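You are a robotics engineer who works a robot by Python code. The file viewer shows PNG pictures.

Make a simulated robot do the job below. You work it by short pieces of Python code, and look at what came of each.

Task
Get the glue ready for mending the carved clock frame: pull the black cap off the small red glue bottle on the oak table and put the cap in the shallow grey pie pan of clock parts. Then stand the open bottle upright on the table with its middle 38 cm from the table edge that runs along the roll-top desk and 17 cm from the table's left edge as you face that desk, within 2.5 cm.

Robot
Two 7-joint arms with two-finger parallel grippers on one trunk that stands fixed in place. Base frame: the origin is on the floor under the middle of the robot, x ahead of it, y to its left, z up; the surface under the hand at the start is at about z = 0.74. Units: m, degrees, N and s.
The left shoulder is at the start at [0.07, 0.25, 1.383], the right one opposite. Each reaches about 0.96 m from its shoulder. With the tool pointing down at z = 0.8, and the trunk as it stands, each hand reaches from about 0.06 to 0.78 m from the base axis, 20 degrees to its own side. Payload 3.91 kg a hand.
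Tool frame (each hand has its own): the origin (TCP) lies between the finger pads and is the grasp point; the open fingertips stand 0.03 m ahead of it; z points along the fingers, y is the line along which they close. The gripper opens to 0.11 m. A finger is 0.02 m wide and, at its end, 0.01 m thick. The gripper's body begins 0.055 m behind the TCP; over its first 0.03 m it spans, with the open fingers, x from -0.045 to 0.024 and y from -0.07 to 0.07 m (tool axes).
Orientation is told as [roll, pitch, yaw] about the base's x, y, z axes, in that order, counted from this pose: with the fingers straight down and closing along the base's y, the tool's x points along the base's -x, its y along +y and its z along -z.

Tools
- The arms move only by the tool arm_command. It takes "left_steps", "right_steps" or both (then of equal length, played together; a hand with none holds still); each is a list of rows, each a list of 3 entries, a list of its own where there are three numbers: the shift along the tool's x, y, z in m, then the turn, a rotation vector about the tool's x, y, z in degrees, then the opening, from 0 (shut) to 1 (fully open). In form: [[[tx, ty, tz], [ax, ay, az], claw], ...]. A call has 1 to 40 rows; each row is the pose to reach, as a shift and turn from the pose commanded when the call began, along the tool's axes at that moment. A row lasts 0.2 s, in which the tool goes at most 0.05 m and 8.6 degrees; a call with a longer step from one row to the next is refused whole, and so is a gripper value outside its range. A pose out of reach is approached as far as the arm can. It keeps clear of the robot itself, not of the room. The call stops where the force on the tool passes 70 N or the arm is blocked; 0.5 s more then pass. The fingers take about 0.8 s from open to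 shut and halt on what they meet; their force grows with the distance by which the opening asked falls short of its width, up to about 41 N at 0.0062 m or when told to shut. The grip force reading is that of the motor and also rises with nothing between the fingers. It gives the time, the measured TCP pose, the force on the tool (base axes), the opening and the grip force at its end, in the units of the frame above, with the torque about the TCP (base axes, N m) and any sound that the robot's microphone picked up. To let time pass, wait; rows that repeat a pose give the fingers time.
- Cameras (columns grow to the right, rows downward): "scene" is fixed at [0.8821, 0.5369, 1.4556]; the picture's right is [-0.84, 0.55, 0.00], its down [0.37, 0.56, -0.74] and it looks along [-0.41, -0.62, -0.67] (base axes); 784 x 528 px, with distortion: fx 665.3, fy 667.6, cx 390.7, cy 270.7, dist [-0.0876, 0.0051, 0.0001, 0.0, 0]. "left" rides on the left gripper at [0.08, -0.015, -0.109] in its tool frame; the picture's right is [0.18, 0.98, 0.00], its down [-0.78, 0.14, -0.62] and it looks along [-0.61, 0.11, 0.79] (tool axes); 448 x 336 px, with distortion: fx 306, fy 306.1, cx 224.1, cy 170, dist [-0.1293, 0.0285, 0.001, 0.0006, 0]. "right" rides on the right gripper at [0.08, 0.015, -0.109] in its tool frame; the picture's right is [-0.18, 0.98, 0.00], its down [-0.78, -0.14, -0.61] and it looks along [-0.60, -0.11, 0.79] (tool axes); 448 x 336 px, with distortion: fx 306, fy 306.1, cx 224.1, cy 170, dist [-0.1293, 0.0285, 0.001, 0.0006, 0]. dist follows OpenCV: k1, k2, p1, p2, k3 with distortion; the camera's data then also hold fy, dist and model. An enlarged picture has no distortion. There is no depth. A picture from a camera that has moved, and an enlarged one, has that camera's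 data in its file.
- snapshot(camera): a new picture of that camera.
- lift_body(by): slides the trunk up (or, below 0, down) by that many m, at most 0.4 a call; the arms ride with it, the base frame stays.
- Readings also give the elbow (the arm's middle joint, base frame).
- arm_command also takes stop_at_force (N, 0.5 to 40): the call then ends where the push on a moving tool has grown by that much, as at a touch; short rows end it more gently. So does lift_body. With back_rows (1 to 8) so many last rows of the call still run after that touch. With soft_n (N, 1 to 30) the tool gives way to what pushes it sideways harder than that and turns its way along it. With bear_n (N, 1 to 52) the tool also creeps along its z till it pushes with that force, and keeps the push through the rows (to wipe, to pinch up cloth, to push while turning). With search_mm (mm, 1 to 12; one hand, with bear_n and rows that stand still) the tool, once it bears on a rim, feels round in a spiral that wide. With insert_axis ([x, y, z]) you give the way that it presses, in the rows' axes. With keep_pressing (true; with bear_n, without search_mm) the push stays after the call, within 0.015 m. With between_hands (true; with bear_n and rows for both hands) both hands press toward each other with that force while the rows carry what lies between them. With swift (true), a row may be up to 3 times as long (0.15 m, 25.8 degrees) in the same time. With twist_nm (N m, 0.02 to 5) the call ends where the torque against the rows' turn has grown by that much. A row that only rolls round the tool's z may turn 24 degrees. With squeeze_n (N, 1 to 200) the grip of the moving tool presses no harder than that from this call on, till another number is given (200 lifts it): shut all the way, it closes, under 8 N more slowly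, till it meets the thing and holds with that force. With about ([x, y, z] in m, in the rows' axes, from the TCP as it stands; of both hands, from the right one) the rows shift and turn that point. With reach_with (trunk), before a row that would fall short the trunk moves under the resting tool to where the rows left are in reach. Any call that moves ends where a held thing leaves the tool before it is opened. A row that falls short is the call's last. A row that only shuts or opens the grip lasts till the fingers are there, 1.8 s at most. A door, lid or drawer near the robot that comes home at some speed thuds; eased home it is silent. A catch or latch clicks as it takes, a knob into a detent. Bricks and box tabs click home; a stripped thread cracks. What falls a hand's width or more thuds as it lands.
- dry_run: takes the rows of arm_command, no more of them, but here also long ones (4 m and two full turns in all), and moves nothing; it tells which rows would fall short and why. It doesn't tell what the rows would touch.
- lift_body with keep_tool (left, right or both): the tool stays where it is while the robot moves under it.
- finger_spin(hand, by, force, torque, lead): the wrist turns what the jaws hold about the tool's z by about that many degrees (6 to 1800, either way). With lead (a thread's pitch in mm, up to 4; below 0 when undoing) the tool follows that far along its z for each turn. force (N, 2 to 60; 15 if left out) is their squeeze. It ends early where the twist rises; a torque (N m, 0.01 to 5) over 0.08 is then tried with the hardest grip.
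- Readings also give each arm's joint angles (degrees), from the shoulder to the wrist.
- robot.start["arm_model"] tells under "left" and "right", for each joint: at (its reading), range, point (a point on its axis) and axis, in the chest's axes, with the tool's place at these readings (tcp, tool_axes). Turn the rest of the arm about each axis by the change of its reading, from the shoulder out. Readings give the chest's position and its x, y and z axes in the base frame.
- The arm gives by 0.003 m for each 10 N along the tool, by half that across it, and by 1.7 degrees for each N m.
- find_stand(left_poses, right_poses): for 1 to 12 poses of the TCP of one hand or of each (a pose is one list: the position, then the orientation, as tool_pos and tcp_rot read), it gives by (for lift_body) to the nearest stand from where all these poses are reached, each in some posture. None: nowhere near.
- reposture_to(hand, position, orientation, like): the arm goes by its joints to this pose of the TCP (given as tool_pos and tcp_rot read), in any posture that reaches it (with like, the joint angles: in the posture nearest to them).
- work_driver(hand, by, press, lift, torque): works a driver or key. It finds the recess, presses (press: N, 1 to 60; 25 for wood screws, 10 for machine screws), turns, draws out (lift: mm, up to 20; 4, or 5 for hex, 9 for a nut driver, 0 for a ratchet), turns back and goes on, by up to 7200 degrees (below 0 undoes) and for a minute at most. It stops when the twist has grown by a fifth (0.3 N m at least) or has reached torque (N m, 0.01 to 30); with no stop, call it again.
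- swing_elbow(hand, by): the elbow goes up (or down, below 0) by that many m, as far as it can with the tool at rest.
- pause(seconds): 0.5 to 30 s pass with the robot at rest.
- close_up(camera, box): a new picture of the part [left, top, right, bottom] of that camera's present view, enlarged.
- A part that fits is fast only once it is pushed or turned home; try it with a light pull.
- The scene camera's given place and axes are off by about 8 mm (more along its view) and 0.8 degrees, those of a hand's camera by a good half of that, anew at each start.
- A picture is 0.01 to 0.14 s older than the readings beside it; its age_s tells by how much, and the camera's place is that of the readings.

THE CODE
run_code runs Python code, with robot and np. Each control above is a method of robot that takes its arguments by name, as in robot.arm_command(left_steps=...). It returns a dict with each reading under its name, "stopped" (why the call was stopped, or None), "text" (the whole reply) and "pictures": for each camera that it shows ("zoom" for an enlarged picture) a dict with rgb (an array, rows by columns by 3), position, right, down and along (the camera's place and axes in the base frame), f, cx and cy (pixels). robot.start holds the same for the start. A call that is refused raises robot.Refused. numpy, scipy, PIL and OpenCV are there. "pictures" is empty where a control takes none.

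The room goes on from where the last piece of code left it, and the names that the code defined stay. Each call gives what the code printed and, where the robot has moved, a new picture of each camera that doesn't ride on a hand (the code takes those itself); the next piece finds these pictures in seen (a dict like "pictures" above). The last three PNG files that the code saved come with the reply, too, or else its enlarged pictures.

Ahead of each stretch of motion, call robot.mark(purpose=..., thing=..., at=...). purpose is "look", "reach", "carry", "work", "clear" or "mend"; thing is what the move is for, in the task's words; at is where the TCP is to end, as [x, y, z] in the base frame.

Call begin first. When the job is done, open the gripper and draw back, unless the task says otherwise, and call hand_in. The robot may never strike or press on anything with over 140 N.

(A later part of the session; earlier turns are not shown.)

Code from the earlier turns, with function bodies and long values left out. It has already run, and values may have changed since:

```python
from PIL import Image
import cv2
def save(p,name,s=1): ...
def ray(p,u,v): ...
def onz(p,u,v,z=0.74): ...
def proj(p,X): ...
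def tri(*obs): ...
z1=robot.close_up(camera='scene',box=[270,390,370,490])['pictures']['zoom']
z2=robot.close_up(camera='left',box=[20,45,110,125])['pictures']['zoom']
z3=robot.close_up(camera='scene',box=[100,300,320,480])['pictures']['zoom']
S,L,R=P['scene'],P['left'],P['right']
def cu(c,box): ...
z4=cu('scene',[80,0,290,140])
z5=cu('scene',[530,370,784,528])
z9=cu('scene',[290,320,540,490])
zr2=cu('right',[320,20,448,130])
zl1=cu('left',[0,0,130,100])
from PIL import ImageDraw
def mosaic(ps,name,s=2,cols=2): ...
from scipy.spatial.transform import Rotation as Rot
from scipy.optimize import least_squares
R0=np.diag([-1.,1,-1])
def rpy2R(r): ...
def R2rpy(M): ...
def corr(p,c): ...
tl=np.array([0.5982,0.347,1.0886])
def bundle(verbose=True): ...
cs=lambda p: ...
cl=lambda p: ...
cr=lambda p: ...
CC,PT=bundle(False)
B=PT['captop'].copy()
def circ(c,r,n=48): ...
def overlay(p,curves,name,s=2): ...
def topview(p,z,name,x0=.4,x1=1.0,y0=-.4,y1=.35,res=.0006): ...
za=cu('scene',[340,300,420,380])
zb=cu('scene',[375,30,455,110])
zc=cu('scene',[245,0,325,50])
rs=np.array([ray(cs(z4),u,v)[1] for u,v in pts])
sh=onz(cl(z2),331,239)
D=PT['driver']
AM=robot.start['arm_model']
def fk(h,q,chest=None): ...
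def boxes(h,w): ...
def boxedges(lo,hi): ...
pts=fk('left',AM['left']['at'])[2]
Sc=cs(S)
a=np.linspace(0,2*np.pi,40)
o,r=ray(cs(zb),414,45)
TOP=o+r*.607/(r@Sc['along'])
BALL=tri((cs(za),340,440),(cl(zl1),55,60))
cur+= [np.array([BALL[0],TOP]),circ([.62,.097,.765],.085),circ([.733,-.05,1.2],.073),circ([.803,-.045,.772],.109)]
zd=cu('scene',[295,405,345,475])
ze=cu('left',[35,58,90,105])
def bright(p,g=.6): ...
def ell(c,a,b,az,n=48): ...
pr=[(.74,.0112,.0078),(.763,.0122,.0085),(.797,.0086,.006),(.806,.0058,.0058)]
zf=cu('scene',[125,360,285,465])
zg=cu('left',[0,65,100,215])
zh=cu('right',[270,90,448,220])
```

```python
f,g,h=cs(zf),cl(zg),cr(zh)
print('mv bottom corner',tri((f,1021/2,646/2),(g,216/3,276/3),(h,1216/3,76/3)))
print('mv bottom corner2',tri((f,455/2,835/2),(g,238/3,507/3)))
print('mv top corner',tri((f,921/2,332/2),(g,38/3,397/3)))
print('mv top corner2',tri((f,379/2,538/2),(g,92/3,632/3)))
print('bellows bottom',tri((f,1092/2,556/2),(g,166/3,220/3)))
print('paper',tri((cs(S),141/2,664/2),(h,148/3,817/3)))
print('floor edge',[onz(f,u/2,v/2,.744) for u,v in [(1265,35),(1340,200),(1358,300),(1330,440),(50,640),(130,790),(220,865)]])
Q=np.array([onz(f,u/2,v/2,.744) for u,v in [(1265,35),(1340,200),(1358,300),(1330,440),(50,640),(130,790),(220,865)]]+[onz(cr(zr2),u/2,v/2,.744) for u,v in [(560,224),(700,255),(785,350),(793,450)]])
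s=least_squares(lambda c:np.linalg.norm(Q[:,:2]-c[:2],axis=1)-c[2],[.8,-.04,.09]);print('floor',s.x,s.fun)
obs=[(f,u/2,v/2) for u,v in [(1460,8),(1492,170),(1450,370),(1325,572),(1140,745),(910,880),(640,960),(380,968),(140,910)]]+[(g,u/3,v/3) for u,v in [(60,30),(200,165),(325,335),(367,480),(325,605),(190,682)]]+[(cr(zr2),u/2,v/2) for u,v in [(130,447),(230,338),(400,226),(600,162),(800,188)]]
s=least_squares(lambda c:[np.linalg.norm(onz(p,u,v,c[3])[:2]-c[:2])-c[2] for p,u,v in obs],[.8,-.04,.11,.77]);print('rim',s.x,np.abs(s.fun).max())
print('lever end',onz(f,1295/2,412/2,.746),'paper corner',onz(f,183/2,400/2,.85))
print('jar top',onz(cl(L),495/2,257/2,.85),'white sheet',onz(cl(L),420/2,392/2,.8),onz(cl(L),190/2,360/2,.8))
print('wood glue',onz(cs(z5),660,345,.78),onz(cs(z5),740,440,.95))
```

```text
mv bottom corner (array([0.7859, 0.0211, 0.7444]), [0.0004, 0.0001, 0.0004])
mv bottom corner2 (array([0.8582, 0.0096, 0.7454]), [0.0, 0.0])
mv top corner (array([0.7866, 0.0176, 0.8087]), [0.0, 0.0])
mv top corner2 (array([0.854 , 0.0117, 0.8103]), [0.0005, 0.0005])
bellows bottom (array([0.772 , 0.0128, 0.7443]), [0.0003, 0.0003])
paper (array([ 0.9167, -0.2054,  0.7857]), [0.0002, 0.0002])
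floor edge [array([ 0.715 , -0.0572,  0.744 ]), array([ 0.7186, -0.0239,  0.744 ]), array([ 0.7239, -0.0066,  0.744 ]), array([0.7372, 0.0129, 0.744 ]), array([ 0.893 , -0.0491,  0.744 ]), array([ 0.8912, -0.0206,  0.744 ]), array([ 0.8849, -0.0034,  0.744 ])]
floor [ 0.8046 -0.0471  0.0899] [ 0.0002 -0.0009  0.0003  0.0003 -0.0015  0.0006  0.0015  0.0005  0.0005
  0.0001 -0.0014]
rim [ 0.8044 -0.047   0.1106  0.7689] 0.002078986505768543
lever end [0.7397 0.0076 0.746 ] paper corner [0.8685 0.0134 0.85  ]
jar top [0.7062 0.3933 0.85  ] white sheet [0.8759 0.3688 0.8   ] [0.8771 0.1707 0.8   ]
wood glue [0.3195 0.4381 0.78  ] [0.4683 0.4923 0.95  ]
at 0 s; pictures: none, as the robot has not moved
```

```python
def boxes(h,w):
    s=-1 if h=='left' else 1
    b=[([-.01,w/2,.012],[.01,w/2+.01,.03]),([-.01,-w/2-.01,.012],[.01,-w/2,.03]),
       ([-.011,w/2,-.055],[.011,w/2+.015,.012]),([-.011,-w/2-.015,-.055],[.011,-w/2,.012]),
       ([-.024,-.07,-.085],[.024,.07,-.055]),([-.046,-.018,-.105],[0,.018,-.06]),
       ([-.028,-.064,-.11],[.028,.064,-.08]),([-.04,-.04,-.15],[.04,.04,-.11]),
       ([.03,s*.015-.025,-.14],[.105,s*.015+.025,-.09])]
    return [(np.array(a),np.array(c)) for a,c in b]
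def seg(a,b,r,n=25): return np.c_[np.linspace(a,b,n),np.full(n,r)]
def wr(Pn,r=0.): return np.c_[Pn,np.full(len(Pn),r)]
def boxpts(lo,hi,st=.008):
    g=[np.linspace(lo[i],hi[i],max(2,int(np.ceil((hi[i]-lo[i])/st))+1)) for i in range(3)]
    G=np.stack(np.meshgrid(*g,indexing='ij'),-1).reshape(-1,3)
    return G[(np.isclose(G,lo)|np.isclose(G,hi)).any(1)]
print('side panel',onz(cs(z5),597,212,.76),onz(cs(z5),485,75,.76))
o,r=ray(cs(z5),784,25);print([o+r*(x-o[0])/r[0] for x in (.27,.3)])
OB={'pole':np.r_[seg([.618,.098,.83],TOP,.008,50),seg([.618,.098,.80],[.61,.094,.865],.015,6),seg([.618,.098,.83],[.642,.092,.832],.014,4),seg(TOP,[.72,-.045,1.29],.012)],
'shade':wr(np.concatenate([circ([.733,-.05,z],r) for z,r in [(1.195,.075),(1.195,.04),(1.24,.068),(1.28,.05)]])),
'lbase':wr(np.concatenate([circ([.62,.097,z],r) for z,r in [(.765,.085),(.775,.06),(.793,.04),(.802,.02)]])),
'clock':np.r_[seg([.586,.361,.8],[.586,.361,1.017],.006),seg([.526,.414,.8],[.526,.414,1.017],.006),seg([.556,.387,.8],[.556,.387,1.035],.008),seg([.56,.392,.8],[.56,.392,.96],.052)],
'jar':wr(np.r_[circ([.706,.393,.86],.045),circ([.706,.393,.86],.02)]),
'pan':wr(np.r_[circ([.8045,-.047,.769],.11,120),circ([.8045,-.047,.769],.102,120),circ([.8045,-.047,.757],.096,120)]),
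'parts':wr(np.r_[boxpts([.785,-.047,.745],[.857,.02,.82],.005),boxpts([.75,-.04,.745],[.772,.014,.761],.004),boxpts([.752,-.115,.745],[.83,-.047,.785])]),
'frame':wr(boxpts([.44,-.5,.75],[.72,-.205,.765],.015)),
'driver':seg([.69,.005,.752],[.73,.085,.752],.012)}
def dbox(Pn,lo,hi):
    q=np.maximum(lo-Pn,Pn-hi);return np.linalg.norm(np.maximum(q,0),axis=1)+np.minimum(q.max(1),0)
def dseg(Pn,a,b):
    t=np.clip((Pn-a)@(b-a)/((b-a)@(b-a)+1e-12),0,1);return np.linalg.norm(Pn-a-t[:,None]*(b-a),axis=1)
def dhand(h,p,Rm,w,Pn,elbow=None):
    Lc=(Pn-p)@Rm;d=np.min([dbox(Lc,lo,hi) for lo,hi in boxes(h,w)],0)
    W=p-.19*Rm[:,2];d=np.minimum(d,np.linalg.norm(Pn-W,axis=1)-.055)
    if elbow is not None: d=np.minimum(d,dseg(Pn,W,elbow)-.048)
    return d
def clear(h,p,Rm,w,elbow=None):
    out={k:round(float((dhand(h,p,Rm,w,v[:,:3],elbow)-v[:,3]).min()),3) for k,v in OB.items()}
    out['table']=round(float(min((np.concatenate(boxedges(lo,hi))@Rm.T+p)[:,2].min() for lo,hi in boxes(h,w))-.741),3)
    return out
HP={}
def hh(pl,Rl,wl,pr_,Rr,wr_,skip=0):
    k=(round(wl,3),skip)
    if k not in HP: HP[k]=np.concatenate([boxpts(lo,hi) for lo,hi in boxes('left',wl)[skip:]])
    d=dhand('right',pr_,Rr,wr_,HP[k]@Rl.T+pl).min()
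    return round(float(min(d,dhand('right',pr_,Rr,wr_,(pl-.19*Rl[:,2])[None])[0]-.055)),3)
def ori(az,t,top=False): return rpy2R([0,t,az+180]) if top else rpy2R([0,-t,az])
for top in (False,True):
  for tc in (15,25,35,45):
    row=[]
    for da in (70,80,90,100,120,150,180):
        Rl=ori(-da,tc,top);Rr=ori(0,48)
        row.append(hh(np.array([0,0,.832])-.022*Rl[:,2],Rl,.01,np.array([0,0,.766])-.018*Rr[:,2],Rr,.04,4))
    print(top,tc,row)
```

```text
side panel [0.2703 0.3828 0.76  ] [0.2505 0.3101 0.76  ]
[array([0.27  , 0.4014, 0.9044]), array([0.3   , 0.4079, 0.9313])]
False 15 [0.006, 0.009, 0.013, 0.02, 0.027, 0.048, 0.055]
False 25 [-0.003, 0.002, 0.011, 0.019, 0.032, 0.059, 0.068]
False 35 [-0.008, 0.0, 0.01, 0.02, 0.037, 0.067, 0.077]
False 45 [-0.007, -0.0, 0.007, 0.02, 0.043, 0.073, 0.082]
True 15 [0.006, 0.009, 0.013, 0.02, 0.027, 0.048, 0.048]
True 25 [-0.003, 0.002, 0.011, 0.019, 0.032, 0.059, 0.07]
True 35 [-0.008, 0.0, 0.01, 0.02, 0.037, 0.067, 0.077]
True 45 [-0.007, -0.0, 0.007, 0.02, 0.043, 0.073, 0.082]
at 0 s; pictures: none, as the robot has not moved
```

```python
def elbow_of(h,p,Rm,sw,dz=0):
    s=1 if h=='left' else -1
    Sh=np.array([.0705,s*.25,1.3838+dz]);W=p-.19*Rm[:,2];d=np.linalg.norm(W-Sh);a=(W-Sh)/d
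    l1,l2=.4004,.3705
    x=(d*d+l1*l1-l2*l2)/(2*d);r=np.sqrt(max(l1*l1-x*x,0))
    dn=np.array([0,0,-1.]);dn-=a*(dn@a);dn/=np.linalg.norm(dn);out=np.cross(a,dn);out*=np.sign(out[1])*s
    return Sh+a*x+r*(np.cos(np.radians(sw))*dn+np.sin(np.radians(sw))*out),d
def rep(name,h,g,Rm,d,w,dz=0,sws=(25,50,80)):
    p=np.array(g)-d*Rm[:,2];txt=''
    for sw in sws:
        e,dd=elbow_of(h,p,Rm,sw,dz);c=clear(h,p,Rm,w,e)
        txt+=' | sw%d '%sw+' '.join('%s %.0f'%(k,v*1000) for k,v in c.items() if v<.06)
    print(name,'reach %.3f'%dd,txt);return p
for top in (False,True):
  for tc in (25,35):
    print('A top',top,'tilt',tc)
    rep(' pre ','left',[.712,.128,.87],ori(-90,tc,top),.022,.035)
    rep(' pick','left',[.712,.128,.832],ori(-90,tc,top),.022,.035)
    rep(' hand','left',[.74,.04,.89],ori(-75,tc,top),.022,.01)
    rep(' pull','left',[.74,.04,.93],ori(-75,tc,top),.022,.01)
    rep(' plac','left',[.762,.0225,.77],ori(-70,tc,top),.022,.018,-.1)
rep('R hand','right',[.74,.04,.824],ori(32,48),.018,.04)
rep('R plac','right',[.629,-.126,.766],ori(10,48),.018,.04,-.1)
for top in (False,True):
  for tc in (25,35):
    print('D top',top,'tilt',tc)
    rep(' pick','right',[.712,.128,.832],ori(90,tc,top),.022,.035,-.1)
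    rep(' lift','right',[.712,.128,.88],ori(90,tc,top),.022,.01,-.1)
    rep(' hand','right',[.64,-.126,.88],ori(70,tc,top),.022,.01,-.1)
    rep(' plac','right',[.738,-.035,.77],ori(40,tc,top),.022,.018,-.1)
rep('L hand','left',[.64,-.126,.814],ori(-35,48),.018,.04,-.1)
```

```text
A top False tilt 25
 pre  reach 0.718  | sw25 pole 46 | sw50 pole 46 | sw80 pole 46
 pick reach 0.736  | sw25 pole 35 lbase 44 | sw50 pole 35 lbase 44 | sw80 pole 35 lbase 44
 hand reach 0.724  | sw25 pole 52 | sw50 pole 58 | sw80 pole 58
 pull reach 0.708  | sw25  | sw50  | sw80 
 plac reach 0.749  | sw25 pole 17 lbase 47 pan 4 parts 2 driver 25 table 18 | sw50 pole 29 lbase 47 pan 4 parts 2 driver 25 table 18 | sw80 pole 35 lbase 47 pan 4 parts 2 driver 25 table 18
A top False tilt 35
 pre  reach 0.726  | sw25 pole 47 clock 49 | sw50 pole 47 clock 41 | sw80 pole 47 clock 49
 pick reach 0.745  | sw25 pole 34 lbase 43 clock 46 jar 59 | sw50 pole 34 lbase 43 clock 36 jar 59 | sw80 pole 34 lbase 43 clock 37 jar 59
 hand reach 0.720  | sw25 pole 53 | sw50 pole 53 | sw80 pole 53
 pull reach 0.703  | sw25  | sw50  | sw80 
 plac reach 0.742  | sw25 pole 20 lbase 30 pan 3 parts 2 driver 23 table 17 | sw50 pole 20 lbase 30 pan 3 parts 2 driver 23 table 17 | sw80 pole 20 lbase 30 pan 3 parts 2 driver 23 table 17
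A top True tilt 25
 pre  reach 0.718  | sw25 pole 46 | sw50 pole 46 | sw80 pole 46
 pick reach 0.736  | sw25 pole 35 lbase 44 | sw50 pole 35 lbase 44 | sw80 pole 35 lbase 44
 hand reach 0.724  | sw25 pole 52 | sw50 pole 58 | sw80 pole 58
 pull reach 0.708  | sw25  | sw50  | sw80 
 plac reach 0.749  | sw25 pole 17 lbase 49 pan 4 parts 2 driver 25 table 18 | sw50 pole 29 lbase 49 pan 4 parts 2 driver 25 table 18 | sw80 pole 35 lbase 49 pan 4 parts 2 driver 25 table 18
A top True tilt 35
 pre  reach 0.726  | sw25 pole 47 clock 49 | sw50 pole 47 clock 41 | sw80 pole 47 clock 49
 pick reach 0.745  | sw25 pole 34 lbase 43 clock 46 | sw50 pole 34 lbase 43 clock 36 | sw80 pole 34 lbase 43 clock 37
 hand reach 0.720  | sw25 pole 53 | sw50 pole 53 | sw80 pole 53
 pull reach 0.703  | sw25  | sw50  | sw80 
 plac reach 0.742  | sw25 pole 20 lbase 38 pan 3 parts 2 driver 23 table 17 | sw50 pole 20 lbase 38 pan 3 parts 2 driver 23 table 17 | sw80 pole 20 lbase 38 pan 3 parts 2 driver 23 table 17
R hand reach 0.714  | sw25 pole 24 lbase 50 pan 42 parts 16 driver 45 | sw50 pole 24 lbase 50 pan 42 parts 16 driver 45 | sw80 pole 24 lbase 50 pan 42 parts 16 driver 45
R plac reach 0.564  | sw25 frame 32 table 10 | sw50 frame 32 table 10 | sw80 frame 32 table 10
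D top False tilt 25
 pick reach 0.750  | sw25 pole 29 lbase 40 | sw50 pole 29 lbase 40 | sw80 pole 29 lbase 40
 lift reach 0.735  | sw25 pole 40 | sw50 pole 40 | sw80 pole 40 shade 54
 hand reach 0.580  | sw25  | sw50  | sw80 
 plac reach 0.698  | sw25 pan 9 parts -2 driver 31 table 18 | sw50 pan 9 parts -2 driver 31 table 18 | sw80 pan 9 parts -2 driver 31 table 18
D top False tilt 35
 pick reach 0.745  | sw25 pole 28 lbase 40 | sw50 pole 28 lbase 40 | sw80 pole 28 lbase 40
 lift reach 0.728  | sw25 pole 40 | sw50 pole 40 | sw80 pole 40
 hand reach 0.576  | sw25  | sw50  | sw80 
 plac reach 0.681  | sw25 pan 7 parts -1 driver 31 table 17 | sw50 pan 7 parts -1 driver 31 table 17 | sw80 pan 7 parts -1 driver 31 table 17
D top True tilt 25
 pick reach 0.750  | sw25 pole 29 lbase 40 | sw50 pole 29 lbase 40 | sw80 pole 29 lbase 40
 lift reach 0.735  | sw25 pole 40 | sw50 pole 40 | sw80 pole 40 shade 54
 hand reach 0.580  | sw25  | sw50  | sw80 
 plac reach 0.698  | sw25 pan 9 parts -2 driver 31 table 18 | sw50 pan 9 parts -2 driver 31 table 18 | sw80 pan 9 parts -2 driver 31 table 18
D top True tilt 35
 pick reach 0.745  | sw25 pole 28 lbase 40 | sw50 pole 28 lbase 40 | sw80 pole 28 lbase 40
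 lift reach 0.728  | sw25 pole 40 | sw50 pole 40 | sw80 pole 40
 hand reach 0.576  | sw25  | sw50  | sw80 
 plac reach 0.681  | sw25 pan 7 parts -1 driver 31 table 17 | sw50 pan 7 parts -1 driver 31 table 17 | sw80 pan 7 parts -1 driver 31 table 17
L hand reach 0.623  | sw25 pan 55 table 58 | sw50 pan 55 table 58 | sw80 pole 42 pan 55 table 58
at 0 s; pictures: none, as the robot has not moved
```

```python
def topview(p,z,name,x0=.4,x1=1.0,y0=-.4,y1=.35,res=.0006,g=.05):
    xs=np.arange(x1,x0,-res);ys=np.arange(y1,y0,-res)
    G=np.stack(np.meshgrid(xs,ys,indexing='ij'),-1).reshape(-1,2)
    uv=proj(p,np.c_[G,np.full(len(G),z)]).reshape(len(xs),len(ys),2).astype(np.float32)
    im=Image.fromarray(cv2.remap(p['rgb'],uv[...,0],uv[...,1],cv2.INTER_CUBIC));d=ImageDraw.Draw(im)
    for x in np.arange(np.ceil(x0/g)*g,x1,g):
        r=(x1-x)/res;d.line([(0,r),(im.width,r)],fill=(0,200,255));d.text((2,r),'%.2f'%x,fill=(0,255,255))
    for y in np.arange(np.ceil(y0/g)*g,y1,g):
        c=(y1-y)/res;d.line([(c,0),(c,im.height)],fill=(0,200,255));d.text((c+2,2),'%.2f'%y,fill=(0,255,255))
    im.save(name)
topview(bright(cr(zr2),.7),.744,'a.png',.68,.84,-.16,.07,.0002,.02)
topview(bright(cs(z3),.7),.744,'b.png',.68,.84,-.16,.07,.0002,.02)
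q=cr(zr2);s3=cs(z3)
print('bellows1 end',tri((f,1110/2,120/2),(q,543/2,351/2)),tri((f,1138/2,182/2),(q,600/2,374/2)))
print('brass top corner',tri((s3,408,104),(q,262/2,457/2)))
print('bellows2',tri((s3,445,136),(q,472/2,440/2)),tri((s3,455,165),(q,565/2,486/2)))
```

```text
bellows1 end (array([ 0.7415, -0.0402,  0.76  ]), [0.0022, 0.0022]) (array([ 0.7455, -0.0267,  0.7635]), [0.0004, 0.0004])
brass top corner (array([ 0.7497, -0.1075,  0.7706]), [0.0005, 0.0005])
bellows2 (array([ 0.7459, -0.0656,  0.7856]), [0.0007, 0.0007]) (array([ 0.7537, -0.0442,  0.792 ]), [0.005, 0.005])
at 0 s; pictures: a.png, b.png
```

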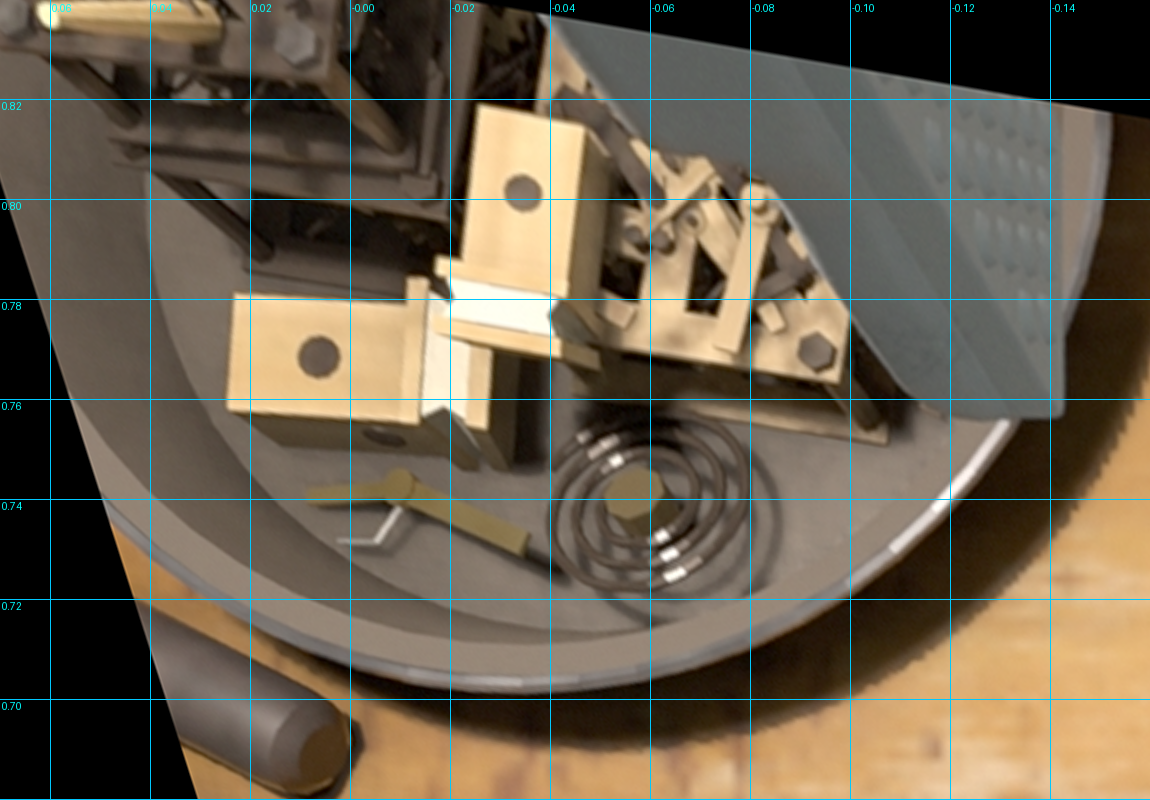

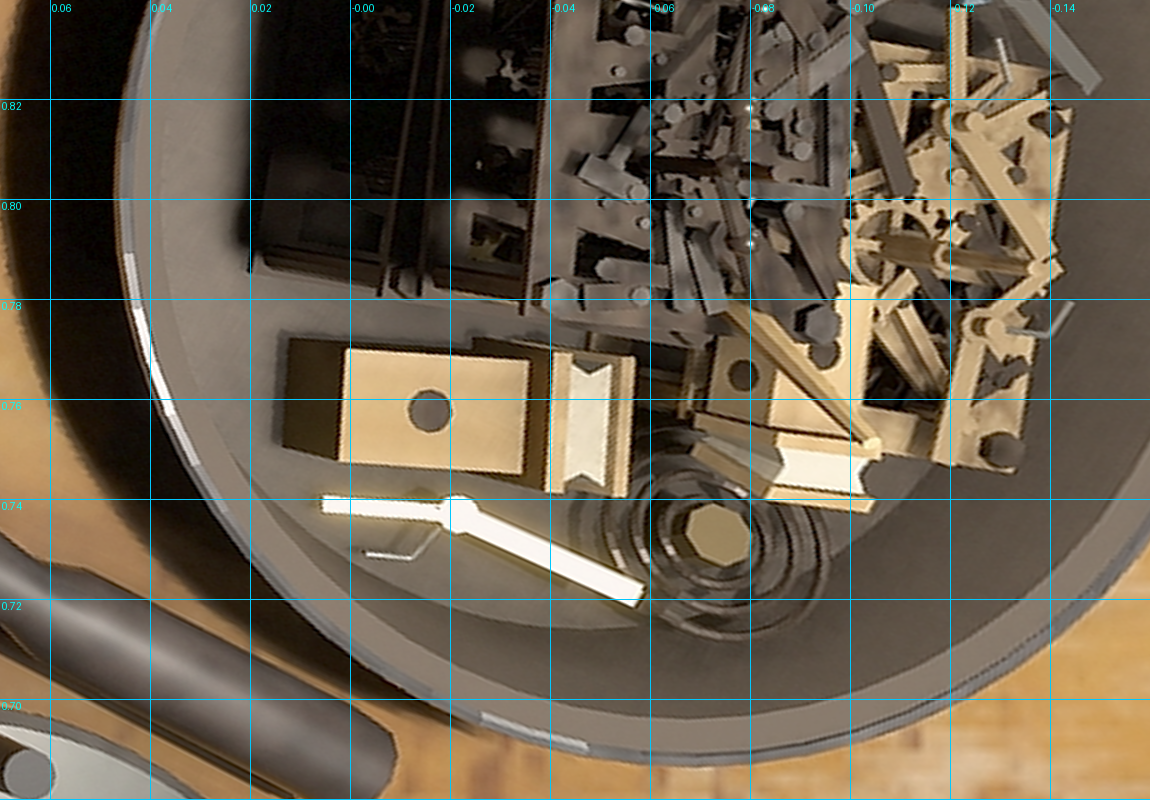

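```python
from scipy.interpolate import PchipInterpolator, CubicSpline
OB['side']=wr(np.array([[x,y,min(.93+(y-.41)*1.4,1.08+max(0,y-.58)*1.0)] for x in (.25,.28,.31) for y in np.arange(.38,.8,.01)]))
def path(wps,n,us=None):
    W=np.array(wps,float)   # x,y,z,az,tilt,width
    if us is None:
        d=np.linalg.norm(np.diff(W[:,:3],axis=0),axis=1)+1e-6;us=np.r_[0,np.cumsum(d)]/d.sum()
    F=PchipInterpolator(us,W,axis=0)
    t=np.linspace(0,1,401);v=np.minimum(1,np.minimum(t,1-t)/.25+.08);s=np.r_[0,np.cumsum((v[1:]+v[:-1])/2)];s/=s[-1]
    Q=F(np.interp(np.arange(1,n+1)/n,t,s))
    return [(q[:3],ori(q[3],q[4]),q[5]) for q in Q]
ST=dict(robot.start)
def pose(h): return np.array(ST[h+'_tool_pos']),rpy2R(ST[h+'_tcp_rot'])
def cur(h,w):
    r=ST[h+'_tcp_rot'];return list(ST[h+'_tool_pos'])+[r[2],-r[1],w]
def rows(h,pa):
    p0,Rm=pose(h)
    return [[[float(x) for x in Rm.T@(p-p0)],[float(x) for x in Rot.from_matrix(Rm.T@Rr).as_rotvec(degrees=True)],float(np.clip(w/.11,0,1))] for p,Rr,w in pa]
def ik(h,q,p,Rm,chest):
    q=np.array(q,float)
    for it in range(6):
        p0,Ra,_=fk(h,q,chest);e=np.r_[p-p0,Rot.from_matrix(Rm@Ra.T).as_rotvec()]
        if np.abs(e).max()<2e-4:break
        J=np.zeros((6,7))
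        for i in range(7):
            qq=q.copy();qq[i]+=.01;p1,R1,_=fk(h,qq,chest);J[:,i]=np.r_[p1-p0,Rot.from_matrix(R1@Ra.T).as_rotvec()]/.01
        q+=np.linalg.pinv(J)@e
    return q
def simstate():
    return {'chest':np.array(ST['chest position']),**{h:dict(q=np.array(ST[h+'_joint angles']),pose=(*pose(h),ST[h+'_gripper_width'])) for h in ('left','right')}}
def sim(s,name,left=None,right=None,lim=.06):
    n=len(left or right);m={}
    for i in range(n):
        E={}
        for h,pa in (('left',left),('right',right)):
            if pa: s[h]['pose']=pa[i];s[h]['q']=ik(h,s[h]['q'],pa[i][0],pa[i][1],s['chest'])
            E[h]=fk(h,s[h]['q'],s['chest'])[2]
            if pa:
                for k,v in clear(h,*s[h]['pose'],E[h][3]).items(): m[h[0]+':'+k]=min(m.get(h[0]+':'+k,(9,0)),(v,i))
        m['hands']=min(m.get('hands',(9,0)),(hh(*s['left']['pose'],*s['right']['pose']),i))
        d=min((dhand(a,*s[a]['pose'],np.linspace(E[b][3],E[b][5],20),E[a][3])-.05).min() for a,b in (('left','right'),('right','left')))
        m['arms']=min(m.get('arms',(9,0)),(round(float(d),3),i))
    print(name,{k:v for k,v in m.items() if v[0]<lim})
    for h,pa in (('left',left),('right',right)):
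        if pa:
            st=max(np.linalg.norm(pa[i+1][0]-pa[i][0]) for i in range(n-1));ro=max(np.degrees(Rot.from_matrix(pa[i+1][1]@pa[i][1].T).magnitude()) for i in range(n-1))
            print('   ',h,np.round(s[h]['q']),'elbow',E[h][3],'step %.3f %.1f'%(st,ro))
TC=25;TB=46
GC=np.array([.004,0,.03]);GD=.013       # cap axis leaves the pad here, GD under the cap's top
def Rw(top,az,w): return list(np.array(top)-[0,0,GD]-ori(az,TC)@GC)+[az,TC,w]
def Lw(g,az,w,back=0): return list(np.array(g)-(.016+back)*ori(az,TB)[:,2])+[az,TB,w]
DZ=-.13
LS=[.45,.01,.86,-30,TB,.045]
s=simstate()
pL1=path([cur('left',.11),[.53,.26,1.095,-6,10,.09],[.455,.14,1.06,-18,30,.06],list(np.add(LS,[0,0,-DZ,0,0,0]))],16)
sim(s,'L1',left=pL1,lim=.1)
s['chest']=s['chest']+[0,0,DZ]
for h_ in ('left','right'): s[h_]['pose']=(s[h_]['pose'][0]+[0,0,DZ],)+tuple(s[h_]['pose'][1:])
c0=cur('right',.11);c0[2]+=DZ
pre=Rw(B+[.004,-.025,.035],100,.034)
pR1=path([c0,[.705,-.12,.905,45,15,.07],[.727,0,.895,85,24,.04],pre],20);sim(s,'R1',right=pR1)
sim(s,'R2',right=path([pre,Rw(B,100,.034)],5))
H=np.array([.60,-.126,B[2]+.045])
pR3=path([Rw(B,100,.01),Rw(B+[.004,-.003,.04],100,.01),Rw([.715,.05,B[2]+.06],95,.01),Rw([.675,-.06,B[2]+.055],80,.01),Rw(H,70,.01)],16)
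G=H-[0,0,B[2]-.766]
pL3=path([LS,LS,Lw(G,-35,.045,.045)],16,[0,.4,1]);sim(s,'carry',pL3,pR3)
sim(s,'Lin',left=path([Lw(G,-35,.045,.045),Lw(G,-35,.045)],5))
C=np.array([.727,-.025,.744+.0345+.001])
sim(s,'cap',right=path([Rw(H,70,.01),Rw(H+[0,0,.045],70,.01),Rw([.69,-.065,.90],72,.01),Rw(C+[0,0,.035],74,.01),Rw(C,74,.015)],20))
```

```text
L1 {'l:pole': (0.08, 12), 'l:clock': (0.024, 2), 'l:side': (-0.003, 6)}
    left [ 17.  26. -59. 122.   1. -69.  39.] elbow [0.1859 0.4076 1.0347] step 0.034 5.5
R1 {'r:pole': (0.042, 19), 'r:shade': (0.059, 9), 'r:parts': (0.052, 13)}
    right [ 67.  -3. -71.  40.  83. -73. -64.] elbow [ 0.441  -0.2108  1.1071] step 0.025 9.1
R2 {'r:pole': (0.031, 3), 'r:lbase': (0.044, 4)}
    right [ 66.  -9. -72.  31.  83. -70. -68.] elbow [ 0.4318 -0.1716  1.1005] step 0.011 0.0
carry {'l:side': (-0.015, 10), 'r:pole': (0.04, 0), 'r:shade': (0.053, 6), 'r:lbase': (0.057, 0), 'hands': (0.02, 15)}
    left [ 31.  10. -61.  97.   9. -63.  32.] elbow [0.2813 0.2992 0.9171] step 0.028 0.9
    right [ 55.  41. -70.  99.  72. -66. -18.] elbow [ 0.3349 -0.4968  1.0804] step 0.032 3.8
Lin {'l:frame': (0.058, 4), 'l:side': (0.04, 0), 'l:table': (0.053, 4), 'hands': (0.003, 4), 'arms': (0.038, 4)}
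    left [ 32.   6. -61.  88.   9. -57.  31.] elbow [0.2896 0.2758 0.9197] step 0.011 0.0
cap {'r:lbase': (0.056, 19), 'r:pan': (0.004, 18), 'r:parts': (0.008, 18), 'r:driver': (0.022, 19), 'r:table': (0.023, 19), 'hands': (0.003, 0), 'arms': (0.039, 0)}
    right [ 58.  13. -71.  53.  75. -59. -42.] elbow [ 0.4072 -0.3199  1.0481] step 0.025 0.5
at 0 s; pictures: none, as the robot has not moved
```

```python
_b=boxes
def boxes(h,w):
    s=-1 if h=='left' else 1
    b=_b(h,w)[:-1]
    b+=[(np.array([.03,s*.015-.025,-.145]),np.array([.095,s*.015+.025,-.095])),(np.array([.03,s*.015-.025,-.14]),np.array([.112,s*.015+.025,-.113]))]
    return b
HP={}
TC=30;TB=53;GB=.02;ZG=.768
def Cw(top,az,w): return list(np.array(top)-[0,0,GD]-ori(az,TC)@GC)+[az,TC,w]
def Bw(g,az,w,back=0): return list(np.array(g)-(GB+back)*ori(az,TB)[:,2])+[az,TB,w]
def ps(wp): return np.array(wp[:3]),ori(wp[3],wp[4]),wp[5]
def cl2(h,wp,dz=0,sws=(30,60)):
    out={}
    for sw in sws:
        e,d=elbow_of(h,*ps(wp)[:2],sw,dz)
        for k,v in clear(h,*ps(wp),e).items(): out[k]=min(out.get(k,9),v)
    return out,round(d,3)
fl=lambda c:({k:v for k,v in c[0].items() if v<.07},c[1])
for az in (-90,-100): print('pick',az,fl(cl2('left',Cw(B,az,.03))),fl(cl2('left',Cw(B+[0,.005,.04],az,.03))))
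for da in (95,105,115): print(da,hh(*ps(Cw(B,-da,.01)),*ps(Bw([B[0],B[1],ZG],0,.04))))
res=[]
for x in (.72,.74,.76):
  for y in (0,.02,.04,.06):
    for lift in (.06,.09):
      for al in (-70,-80,-90):
        top=np.array([x,y,B[2]+lift]);a=cl2('left',Cw(top,al,.01));b=cl2('right',Bw([x,y,ZG+lift],al+105,.04),sws=(60,));c=cl2('left',Cw(top+[0,0,.045],al,.01),sws=(45,))
        res.append((min(min(a[0].values()),min(b[0].values()),min(c[0].values())),x,y,lift,al,fl(a),fl(b),fl(c)))
res=[r for r in res if r[5][1]<.756 and r[6][1]<.756]
res.sort(key=lambda r:-r[0])
for r in res[:6]:print(r)
for az in (-70,-80,-90):
  for c in ([.759,.022],[.762,.0225]): print('place',az,c,fl(cl2('left',Cw(c+[.7795],az,.015),-.12)))
for az in (0,15,25):print('target',az,fl(cl2('right',Bw([.629,-.126,ZG],az,.04),-.12)))
```

```text
pick -90 ({'pole': 0.037, 'lbase': 0.048, 'clock': 0.046, 'jar': 0.066}, np.float64(0.737)) ({'pole': 0.054, 'clock': 0.053}, np.float64(0.718))
pick -100 ({'pole': 0.038, 'lbase': 0.05, 'clock': 0.059, 'jar': 0.063}, np.float64(0.753)) ({'pole': 0.055, 'clock': 0.062}, np.float64(0.735))
95 0.016
105 0.016
115 0.017
(0.042, 0.72, 0.02, 0.09, -70, ({'pole': 0.042}, np.float64(0.684)), ({'pole': 0.047, 'parts': 0.052}, np.float64(0.672)), ({'pole': 0.051, 'shade': 0.055}, np.float64(0.667)))
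(0.039, 0.74, 0.02, 0.09, -80, ({'pole': 0.062}, np.float64(0.717)), ({'pole': 0.042, 'parts': 0.039}, np.float64(0.683)), ({'shade': 0.053}, np.float64(0.701)))
(0.037, 0.72, 0, 0.09, -80, ({'pole': 0.042, 'shade': 0.064}, np.float64(0.703)), ({'pole': 0.051, 'parts': 0.055}, np.float64(0.663)), ({'pole': 0.061, 'shade': 0.037}, np.float64(0.687)))
(0.037, 0.72, 0.02, 0.06, -70, ({'pole': 0.037}, np.float64(0.696)), ({'pole': 0.041, 'lbase': 0.051, 'pan': 0.047, 'parts': 0.038, 'driver': 0.05}, np.float64(0.691)), ({'pole': 0.045, 'shade': 0.069}, np.float64(0.678)))
(0.036, 0.72, 0, 0.09, -90, ({'pole': 0.048, 'shade': 0.063}, np.float64(0.719)), ({'pole': 0.038, 'parts': 0.059}, np.float64(0.663)), ({'pole': 0.068, 'shade': 0.036}, np.float64(0.703)))
(0.036, 0.74, 0, 0.09, -90, ({'pole': 0.051, 'shade': 0.063}, np.float64(0.737)), ({'pole': 0.045, 'parts': 0.043}, np.float64(0.678)), ({'shade': 0.036}, np.float64(0.722)))
place -70 [0.759, 0.022] ({'pole': 0.027, 'lbase': 0.046, 'pan': 0.006, 'parts': 0.006, 'driver': 0.026, 'table': 0.022}, np.float64(0.731))
place -70 [0.762, 0.0225] ({'pole': 0.029, 'lbase': 0.048, 'pan': 0.007, 'parts': 0.003, 'driver': 0.028, 'table': 0.022}, np.float64(0.734))
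place -80 [0.759, 0.022] ({'pole': 0.027, 'lbase': 0.045, 'pan': 0.004, 'parts': 0.004, 'driver': 0.026, 'table': 0.022}, np.float64(0.746))
place -80 [0.762, 0.0225] ({'pole': 0.03, 'lbase': 0.047, 'pan': 0.005, 'parts': 0.002, 'driver': 0.028, 'table': 0.022}, np.float64(0.749))
place -90 [0.759, 0.022] ({'pole': 0.034, 'lbase': 0.048, 'pan': 0.003, 'parts': 0.004, 'driver': 0.026, 'table': 0.022}, np.float64(0.763))
place -90 [0.762, 0.0225] ({'pole': 0.037, 'lbase': 0.05, 'pan': 0.003, 'parts': 0.001, 'driver': 0.028, 'table': 0.022}, np.float64(0.765))
target 0 ({'pan': 0.059, 'frame': 0.031, 'table': 0.013}, np.float64(0.552))
target 15 ({'pan': 0.066, 'frame': 0.021, 'table': 0.013}, np.float64(0.548))
target 25 ({'pan': 0.069, 'frame': -0.003, 'table': 0.013}, np.float64(0.552))
at 0 s; pictures: none, as the robot has not moved
```

```python
AZP=-98;AZH=-73;AZB=25
H=np.array([.73,.02,B[2]+.09]);G=np.array([.73,.02,ZG+.09])
preL=Cw(B+[.002,.012,.04],AZP,.034)
pL1=path([cur('left',.11),[.665,.285,1.075,-28,6,.09],[.712,.205,.99,-72,20,.055],preL],22)
RS=Bw(G+[0,-.012,-.008],AZB,.044,.055)
pR1=path([cur('right',.11),[.645,-.18,.965,8,22,.085],[.655,-.08,.915,19,44,.055],RS],22)
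s=simstate();sim(s,'reach',pL1,pR1,.09)
sim(s,'down',left=path([preL,Cw(B,AZP,.034)],5))
sim(s,'carry',left=path([Cw(B,AZP,.01),Cw(B+[.005,0,.04],AZP+2,.01),Cw([.727,.085,B[2]+.08],-86,.01),Cw(H,AZH,.01)],12))
sim(s,'Rin',right=path([RS,Bw(G,AZB,.04,.025),Bw(G,AZB,.04)],6))
print(robot.dry_run(left_steps=rows('left',pL1),right_steps=rows('right',pR1))['text'])
```

```text
reach {'l:pole': (0.059, 21), 'l:lbase': (0.085, 21), 'l:clock': (0.037, 0), 'l:jar': (0.087, 21), 'l:side': (0.032, 0), 'r:pole': (0.049, 21), 'r:shade': (0.088, 6)}
    left [ 50.  14. -45.  42.  72. -77. -88.] elbow [0.3778 0.3335 1.1414] step 0.020 7.4
    right [ 43.  21. -76.  78.   3. -37.  59.] elbow [ 0.3316 -0.3736  1.106 ] step 0.018 4.0
down {'l:pole': (0.036, 4), 'l:lbase': (0.048, 4), 'l:clock': (0.055, 1)}
    left [ 50.  10. -45.  33.  72. -73. -93.] elbow [0.3831 0.3047 1.1399] step 0.011 0.0
carry {'l:pole': (0.046, 0), 'l:lbase': (0.059, 0), 'l:clock': (0.057, 0), 'hands': (0.036, 11)}
    left [ 48.   9. -46.  57.  59. -68. -47.] elbow [0.3741 0.2993 1.1276] step 0.020 3.4
Rin {'r:pole': (0.037, 4), 'r:parts': (0.047, 5), 'hands': (0.016, 5), 'arms': (0.057, 5)}
    right [ 45.  12. -76.  63.   4. -31.  58.] elbow [ 0.3515 -0.3177  1.1064] step 0.012 0.0
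every row is in reach
at 0 s; pictures: scene
```

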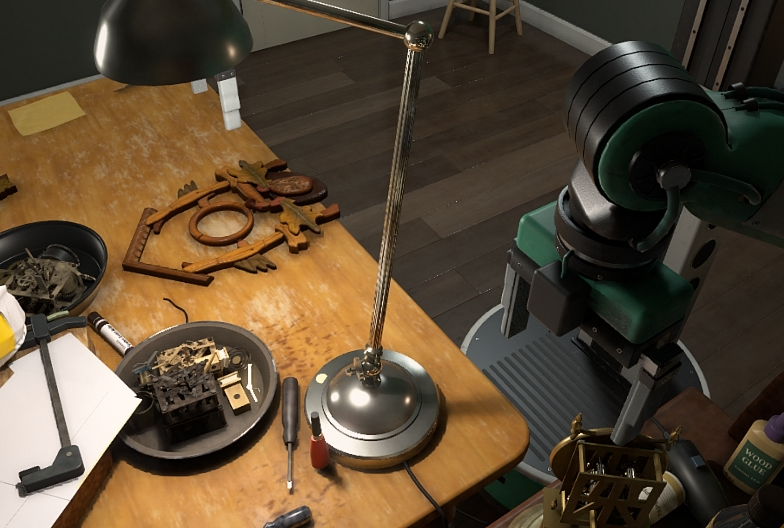

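```python
def go(left=None,right=None,**kw):
    a={}
    if left: a['left_steps']=rows('left',left)
    if right: a['right_steps']=rows('right',right)
    r=robot.arm_command(**a,**kw);ST.update(r);print(r['text']);return r
def snap(c): return robot.snapshot(camera=c)['pictures'][c]
robot.mark(purpose='reach',thing='black cap of the small red glue bottle',at=[float(x) for x in Cw(B,AZP,0)[:3]])
r=go(pL1,pR1)
print('aim',np.array(preL),np.array(RS))
L1=snap('left');R1=snap('right')
pr=[(.741,.011,.0076),(.763,.012,.0084),(.798,.008,.0057),(.806,.0057,.0057),(B[2],.0046,.0046)]
def bott(top,az=0): return [ell([top[0],top[1],z+top[2]-B[2]],a,b,az) for z,a,b in pr]
lampc=[np.linspace(BALL[0],TOP,20)[:9],circ([.62,.097,.765],.085),circ([.8045,-.047,.769],.1106)]
overlay(cl(L1),bott(B)+lampc,'a.png',3);overlay(cr(R1),bott(B)+lampc[2:],'b.png',3)
```

```text
time_s: 5.5
left_tool_pos: [0.7159, 0.1517, 0.8962]
left_tcp_rot: [-0.3, -30.1, -97.8]
left_wrist_force: [-0.2, 0.5, -0.1]
left_torque: [-0.01, 0.04, -0.02]
left_gripper_width: 0.0339
left_finger_force: 0.1
left_joint angles: [50.4, 15.9, -49.2, 43.8, 75.8, -75.7, -86.6]
left_elbow: [0.3795, 0.346, 1.1435]
right_tool_pos: [0.6749, -0.0179, 0.8958]
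right_tcp_rot: [0.2, -52.8, 24.7]
right_wrist_force: [-0.3, -0.5, -0.7]
right_torque: [0.02, -0.01, 0.0]
right_gripper_width: 0.0448
right_finger_force: 0.0
right_joint angles: [41.8, 21.1, -75.2, 79.7, 2.9, -38.2, 58.2]
right_elbow: [0.325, -0.3746, 1.1037]
left joints allow a turn about the tool's z of: [80.0, -260.0]
right joints allow a turn about the tool's z of: [150.0, -310.0]
trunk travel left (down, up): [-0.818, 0.122]
chest position: [0.0064, -0.0006, 1.3838]
chest axes: [[1.0, 0.0, -0.0043], [0.0, 1.0, -0.0003], [0.0043, 0.0003, 1.0]]
aim [  0.7153   0.1518   0.8956 -98.      30.       0.034 ] [ 0.6757 -0.0173  0.8951 25.     53.      0.044 ]
at 6 s; pictures: scene, a.png, b.png
```

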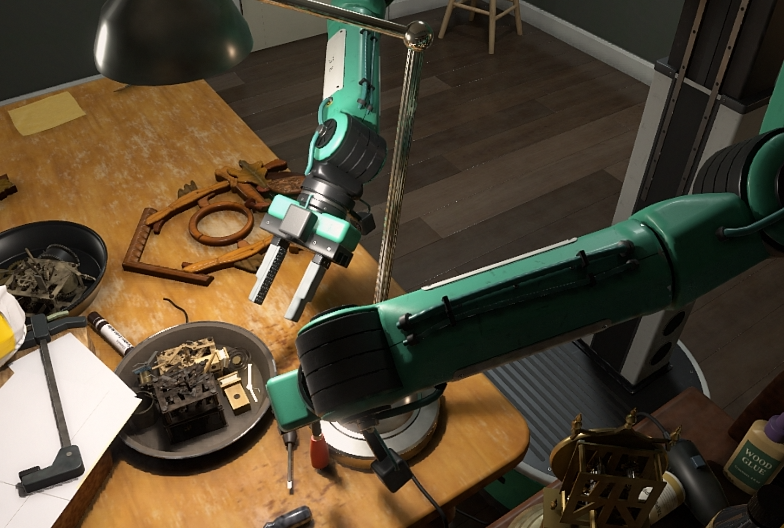

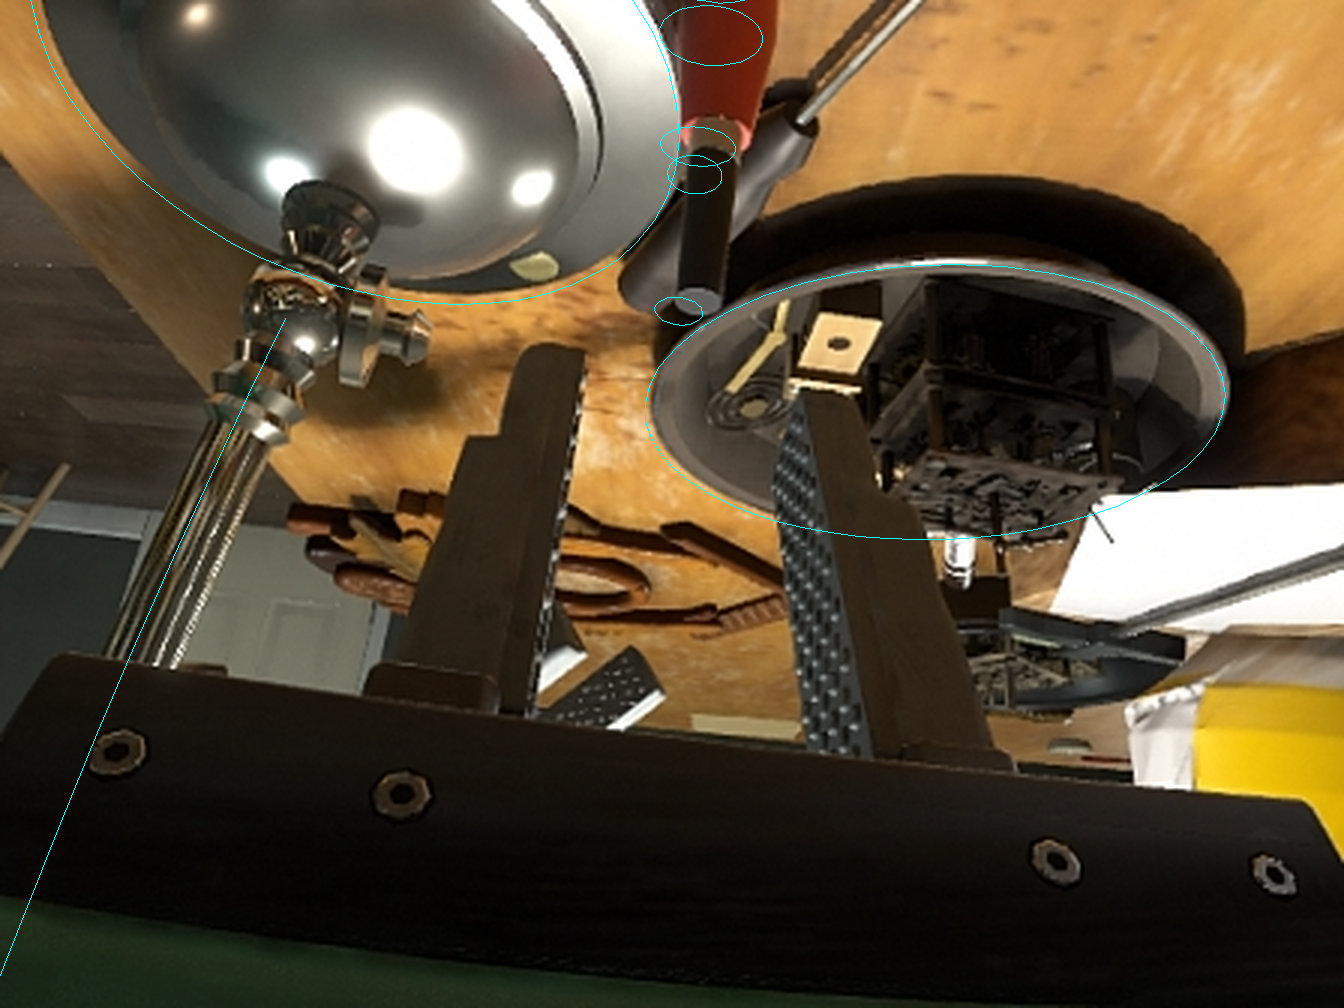

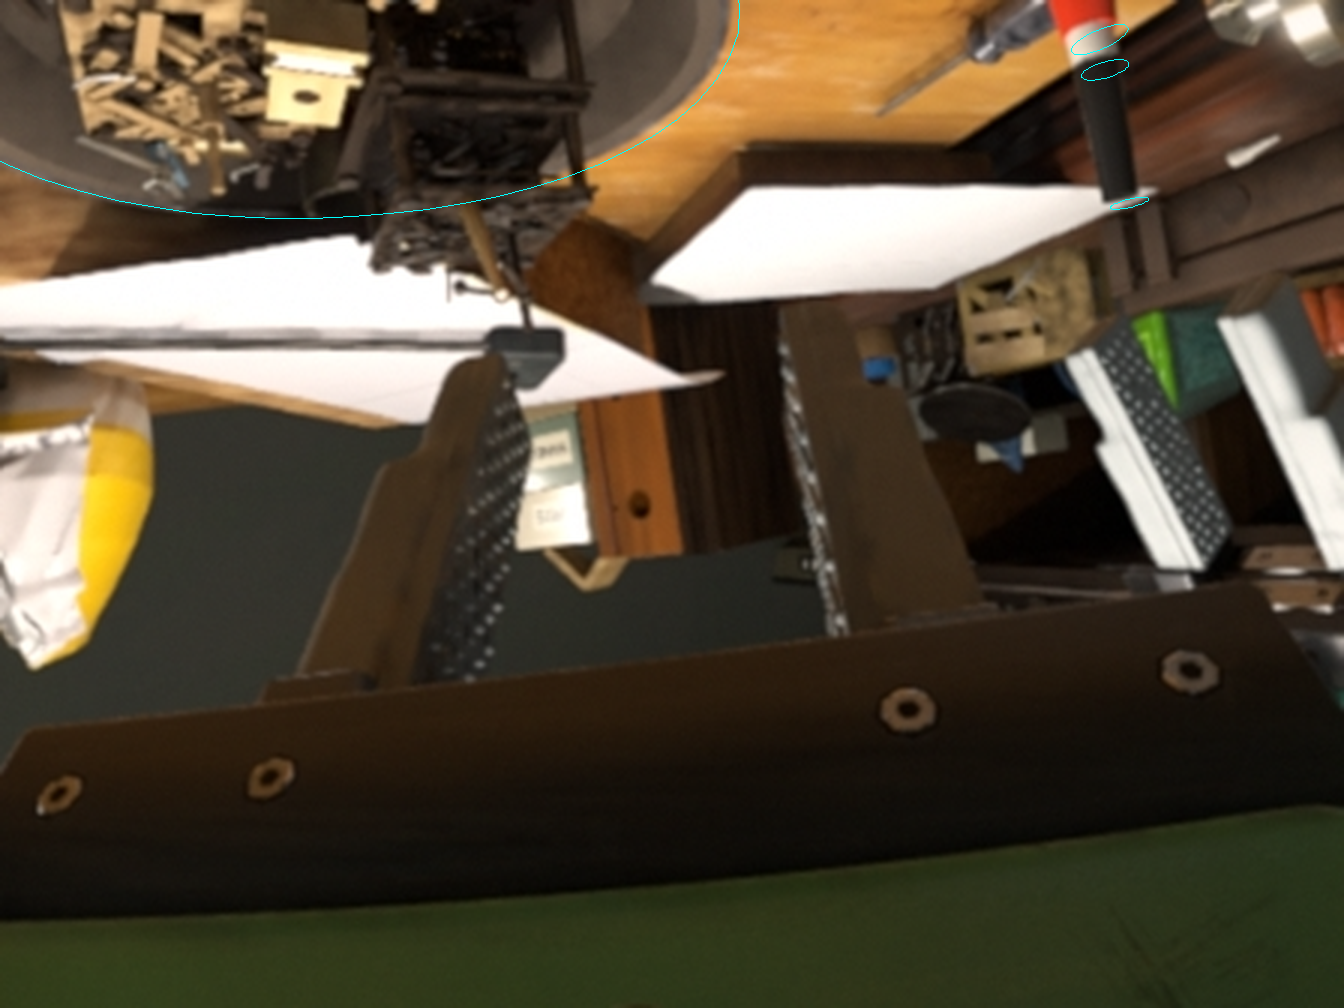

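```python
l1a=cu('left',[170,70,310,175]);r1a=cu('right',[320,40,448,140]);s1a=cu('scene',[220,180,400,330])
save(bright(l1a,.7),'a.png',3);save(bright(r1a,.8),'b.png',3);save(s1a,'c.png',2)
def tips(h):
    p,Rm=pose(h);w=ST[h+'_gripper_width']/2
    return np.array([[.01,-w,.03],[-.01,-w,.03],[.01,w,.03],[-.01,w,.03]])@Rm.T+p
print(3*proj(cl(l1a),tips('left')),3*proj(cr(r1a),tips('left')),2*proj(cs(s1a),tips('right')),sep='\n')
print(3*proj(cl(l1a),[PT[k] for k in ('captop','hole','coil','bc1','bc2')]))
```

```text
[[237.0559 486.6653]
 [196.6957 796.3336]
 [867.558  587.1896]
 [781.4606 882.9518]]
[[939.3266 560.2849]
 [821.6603 696.3843]
 [543.2504 667.7234]
 [427.8073 789.7211]]
[[431.9955 881.9578]
 [373.9698 859.2471]
 [633.4373 982.1126]
 [578.8585 961.2521]]
[[ 535.7741  329.7895]
 [1009.6242  445.5748]
 [ 749.2364  644.3858]
 [ 946.6044  346.0315]
 [1142.6646  379.9088]]
at 6 s; pictures: a.png, b.png, c.png
```

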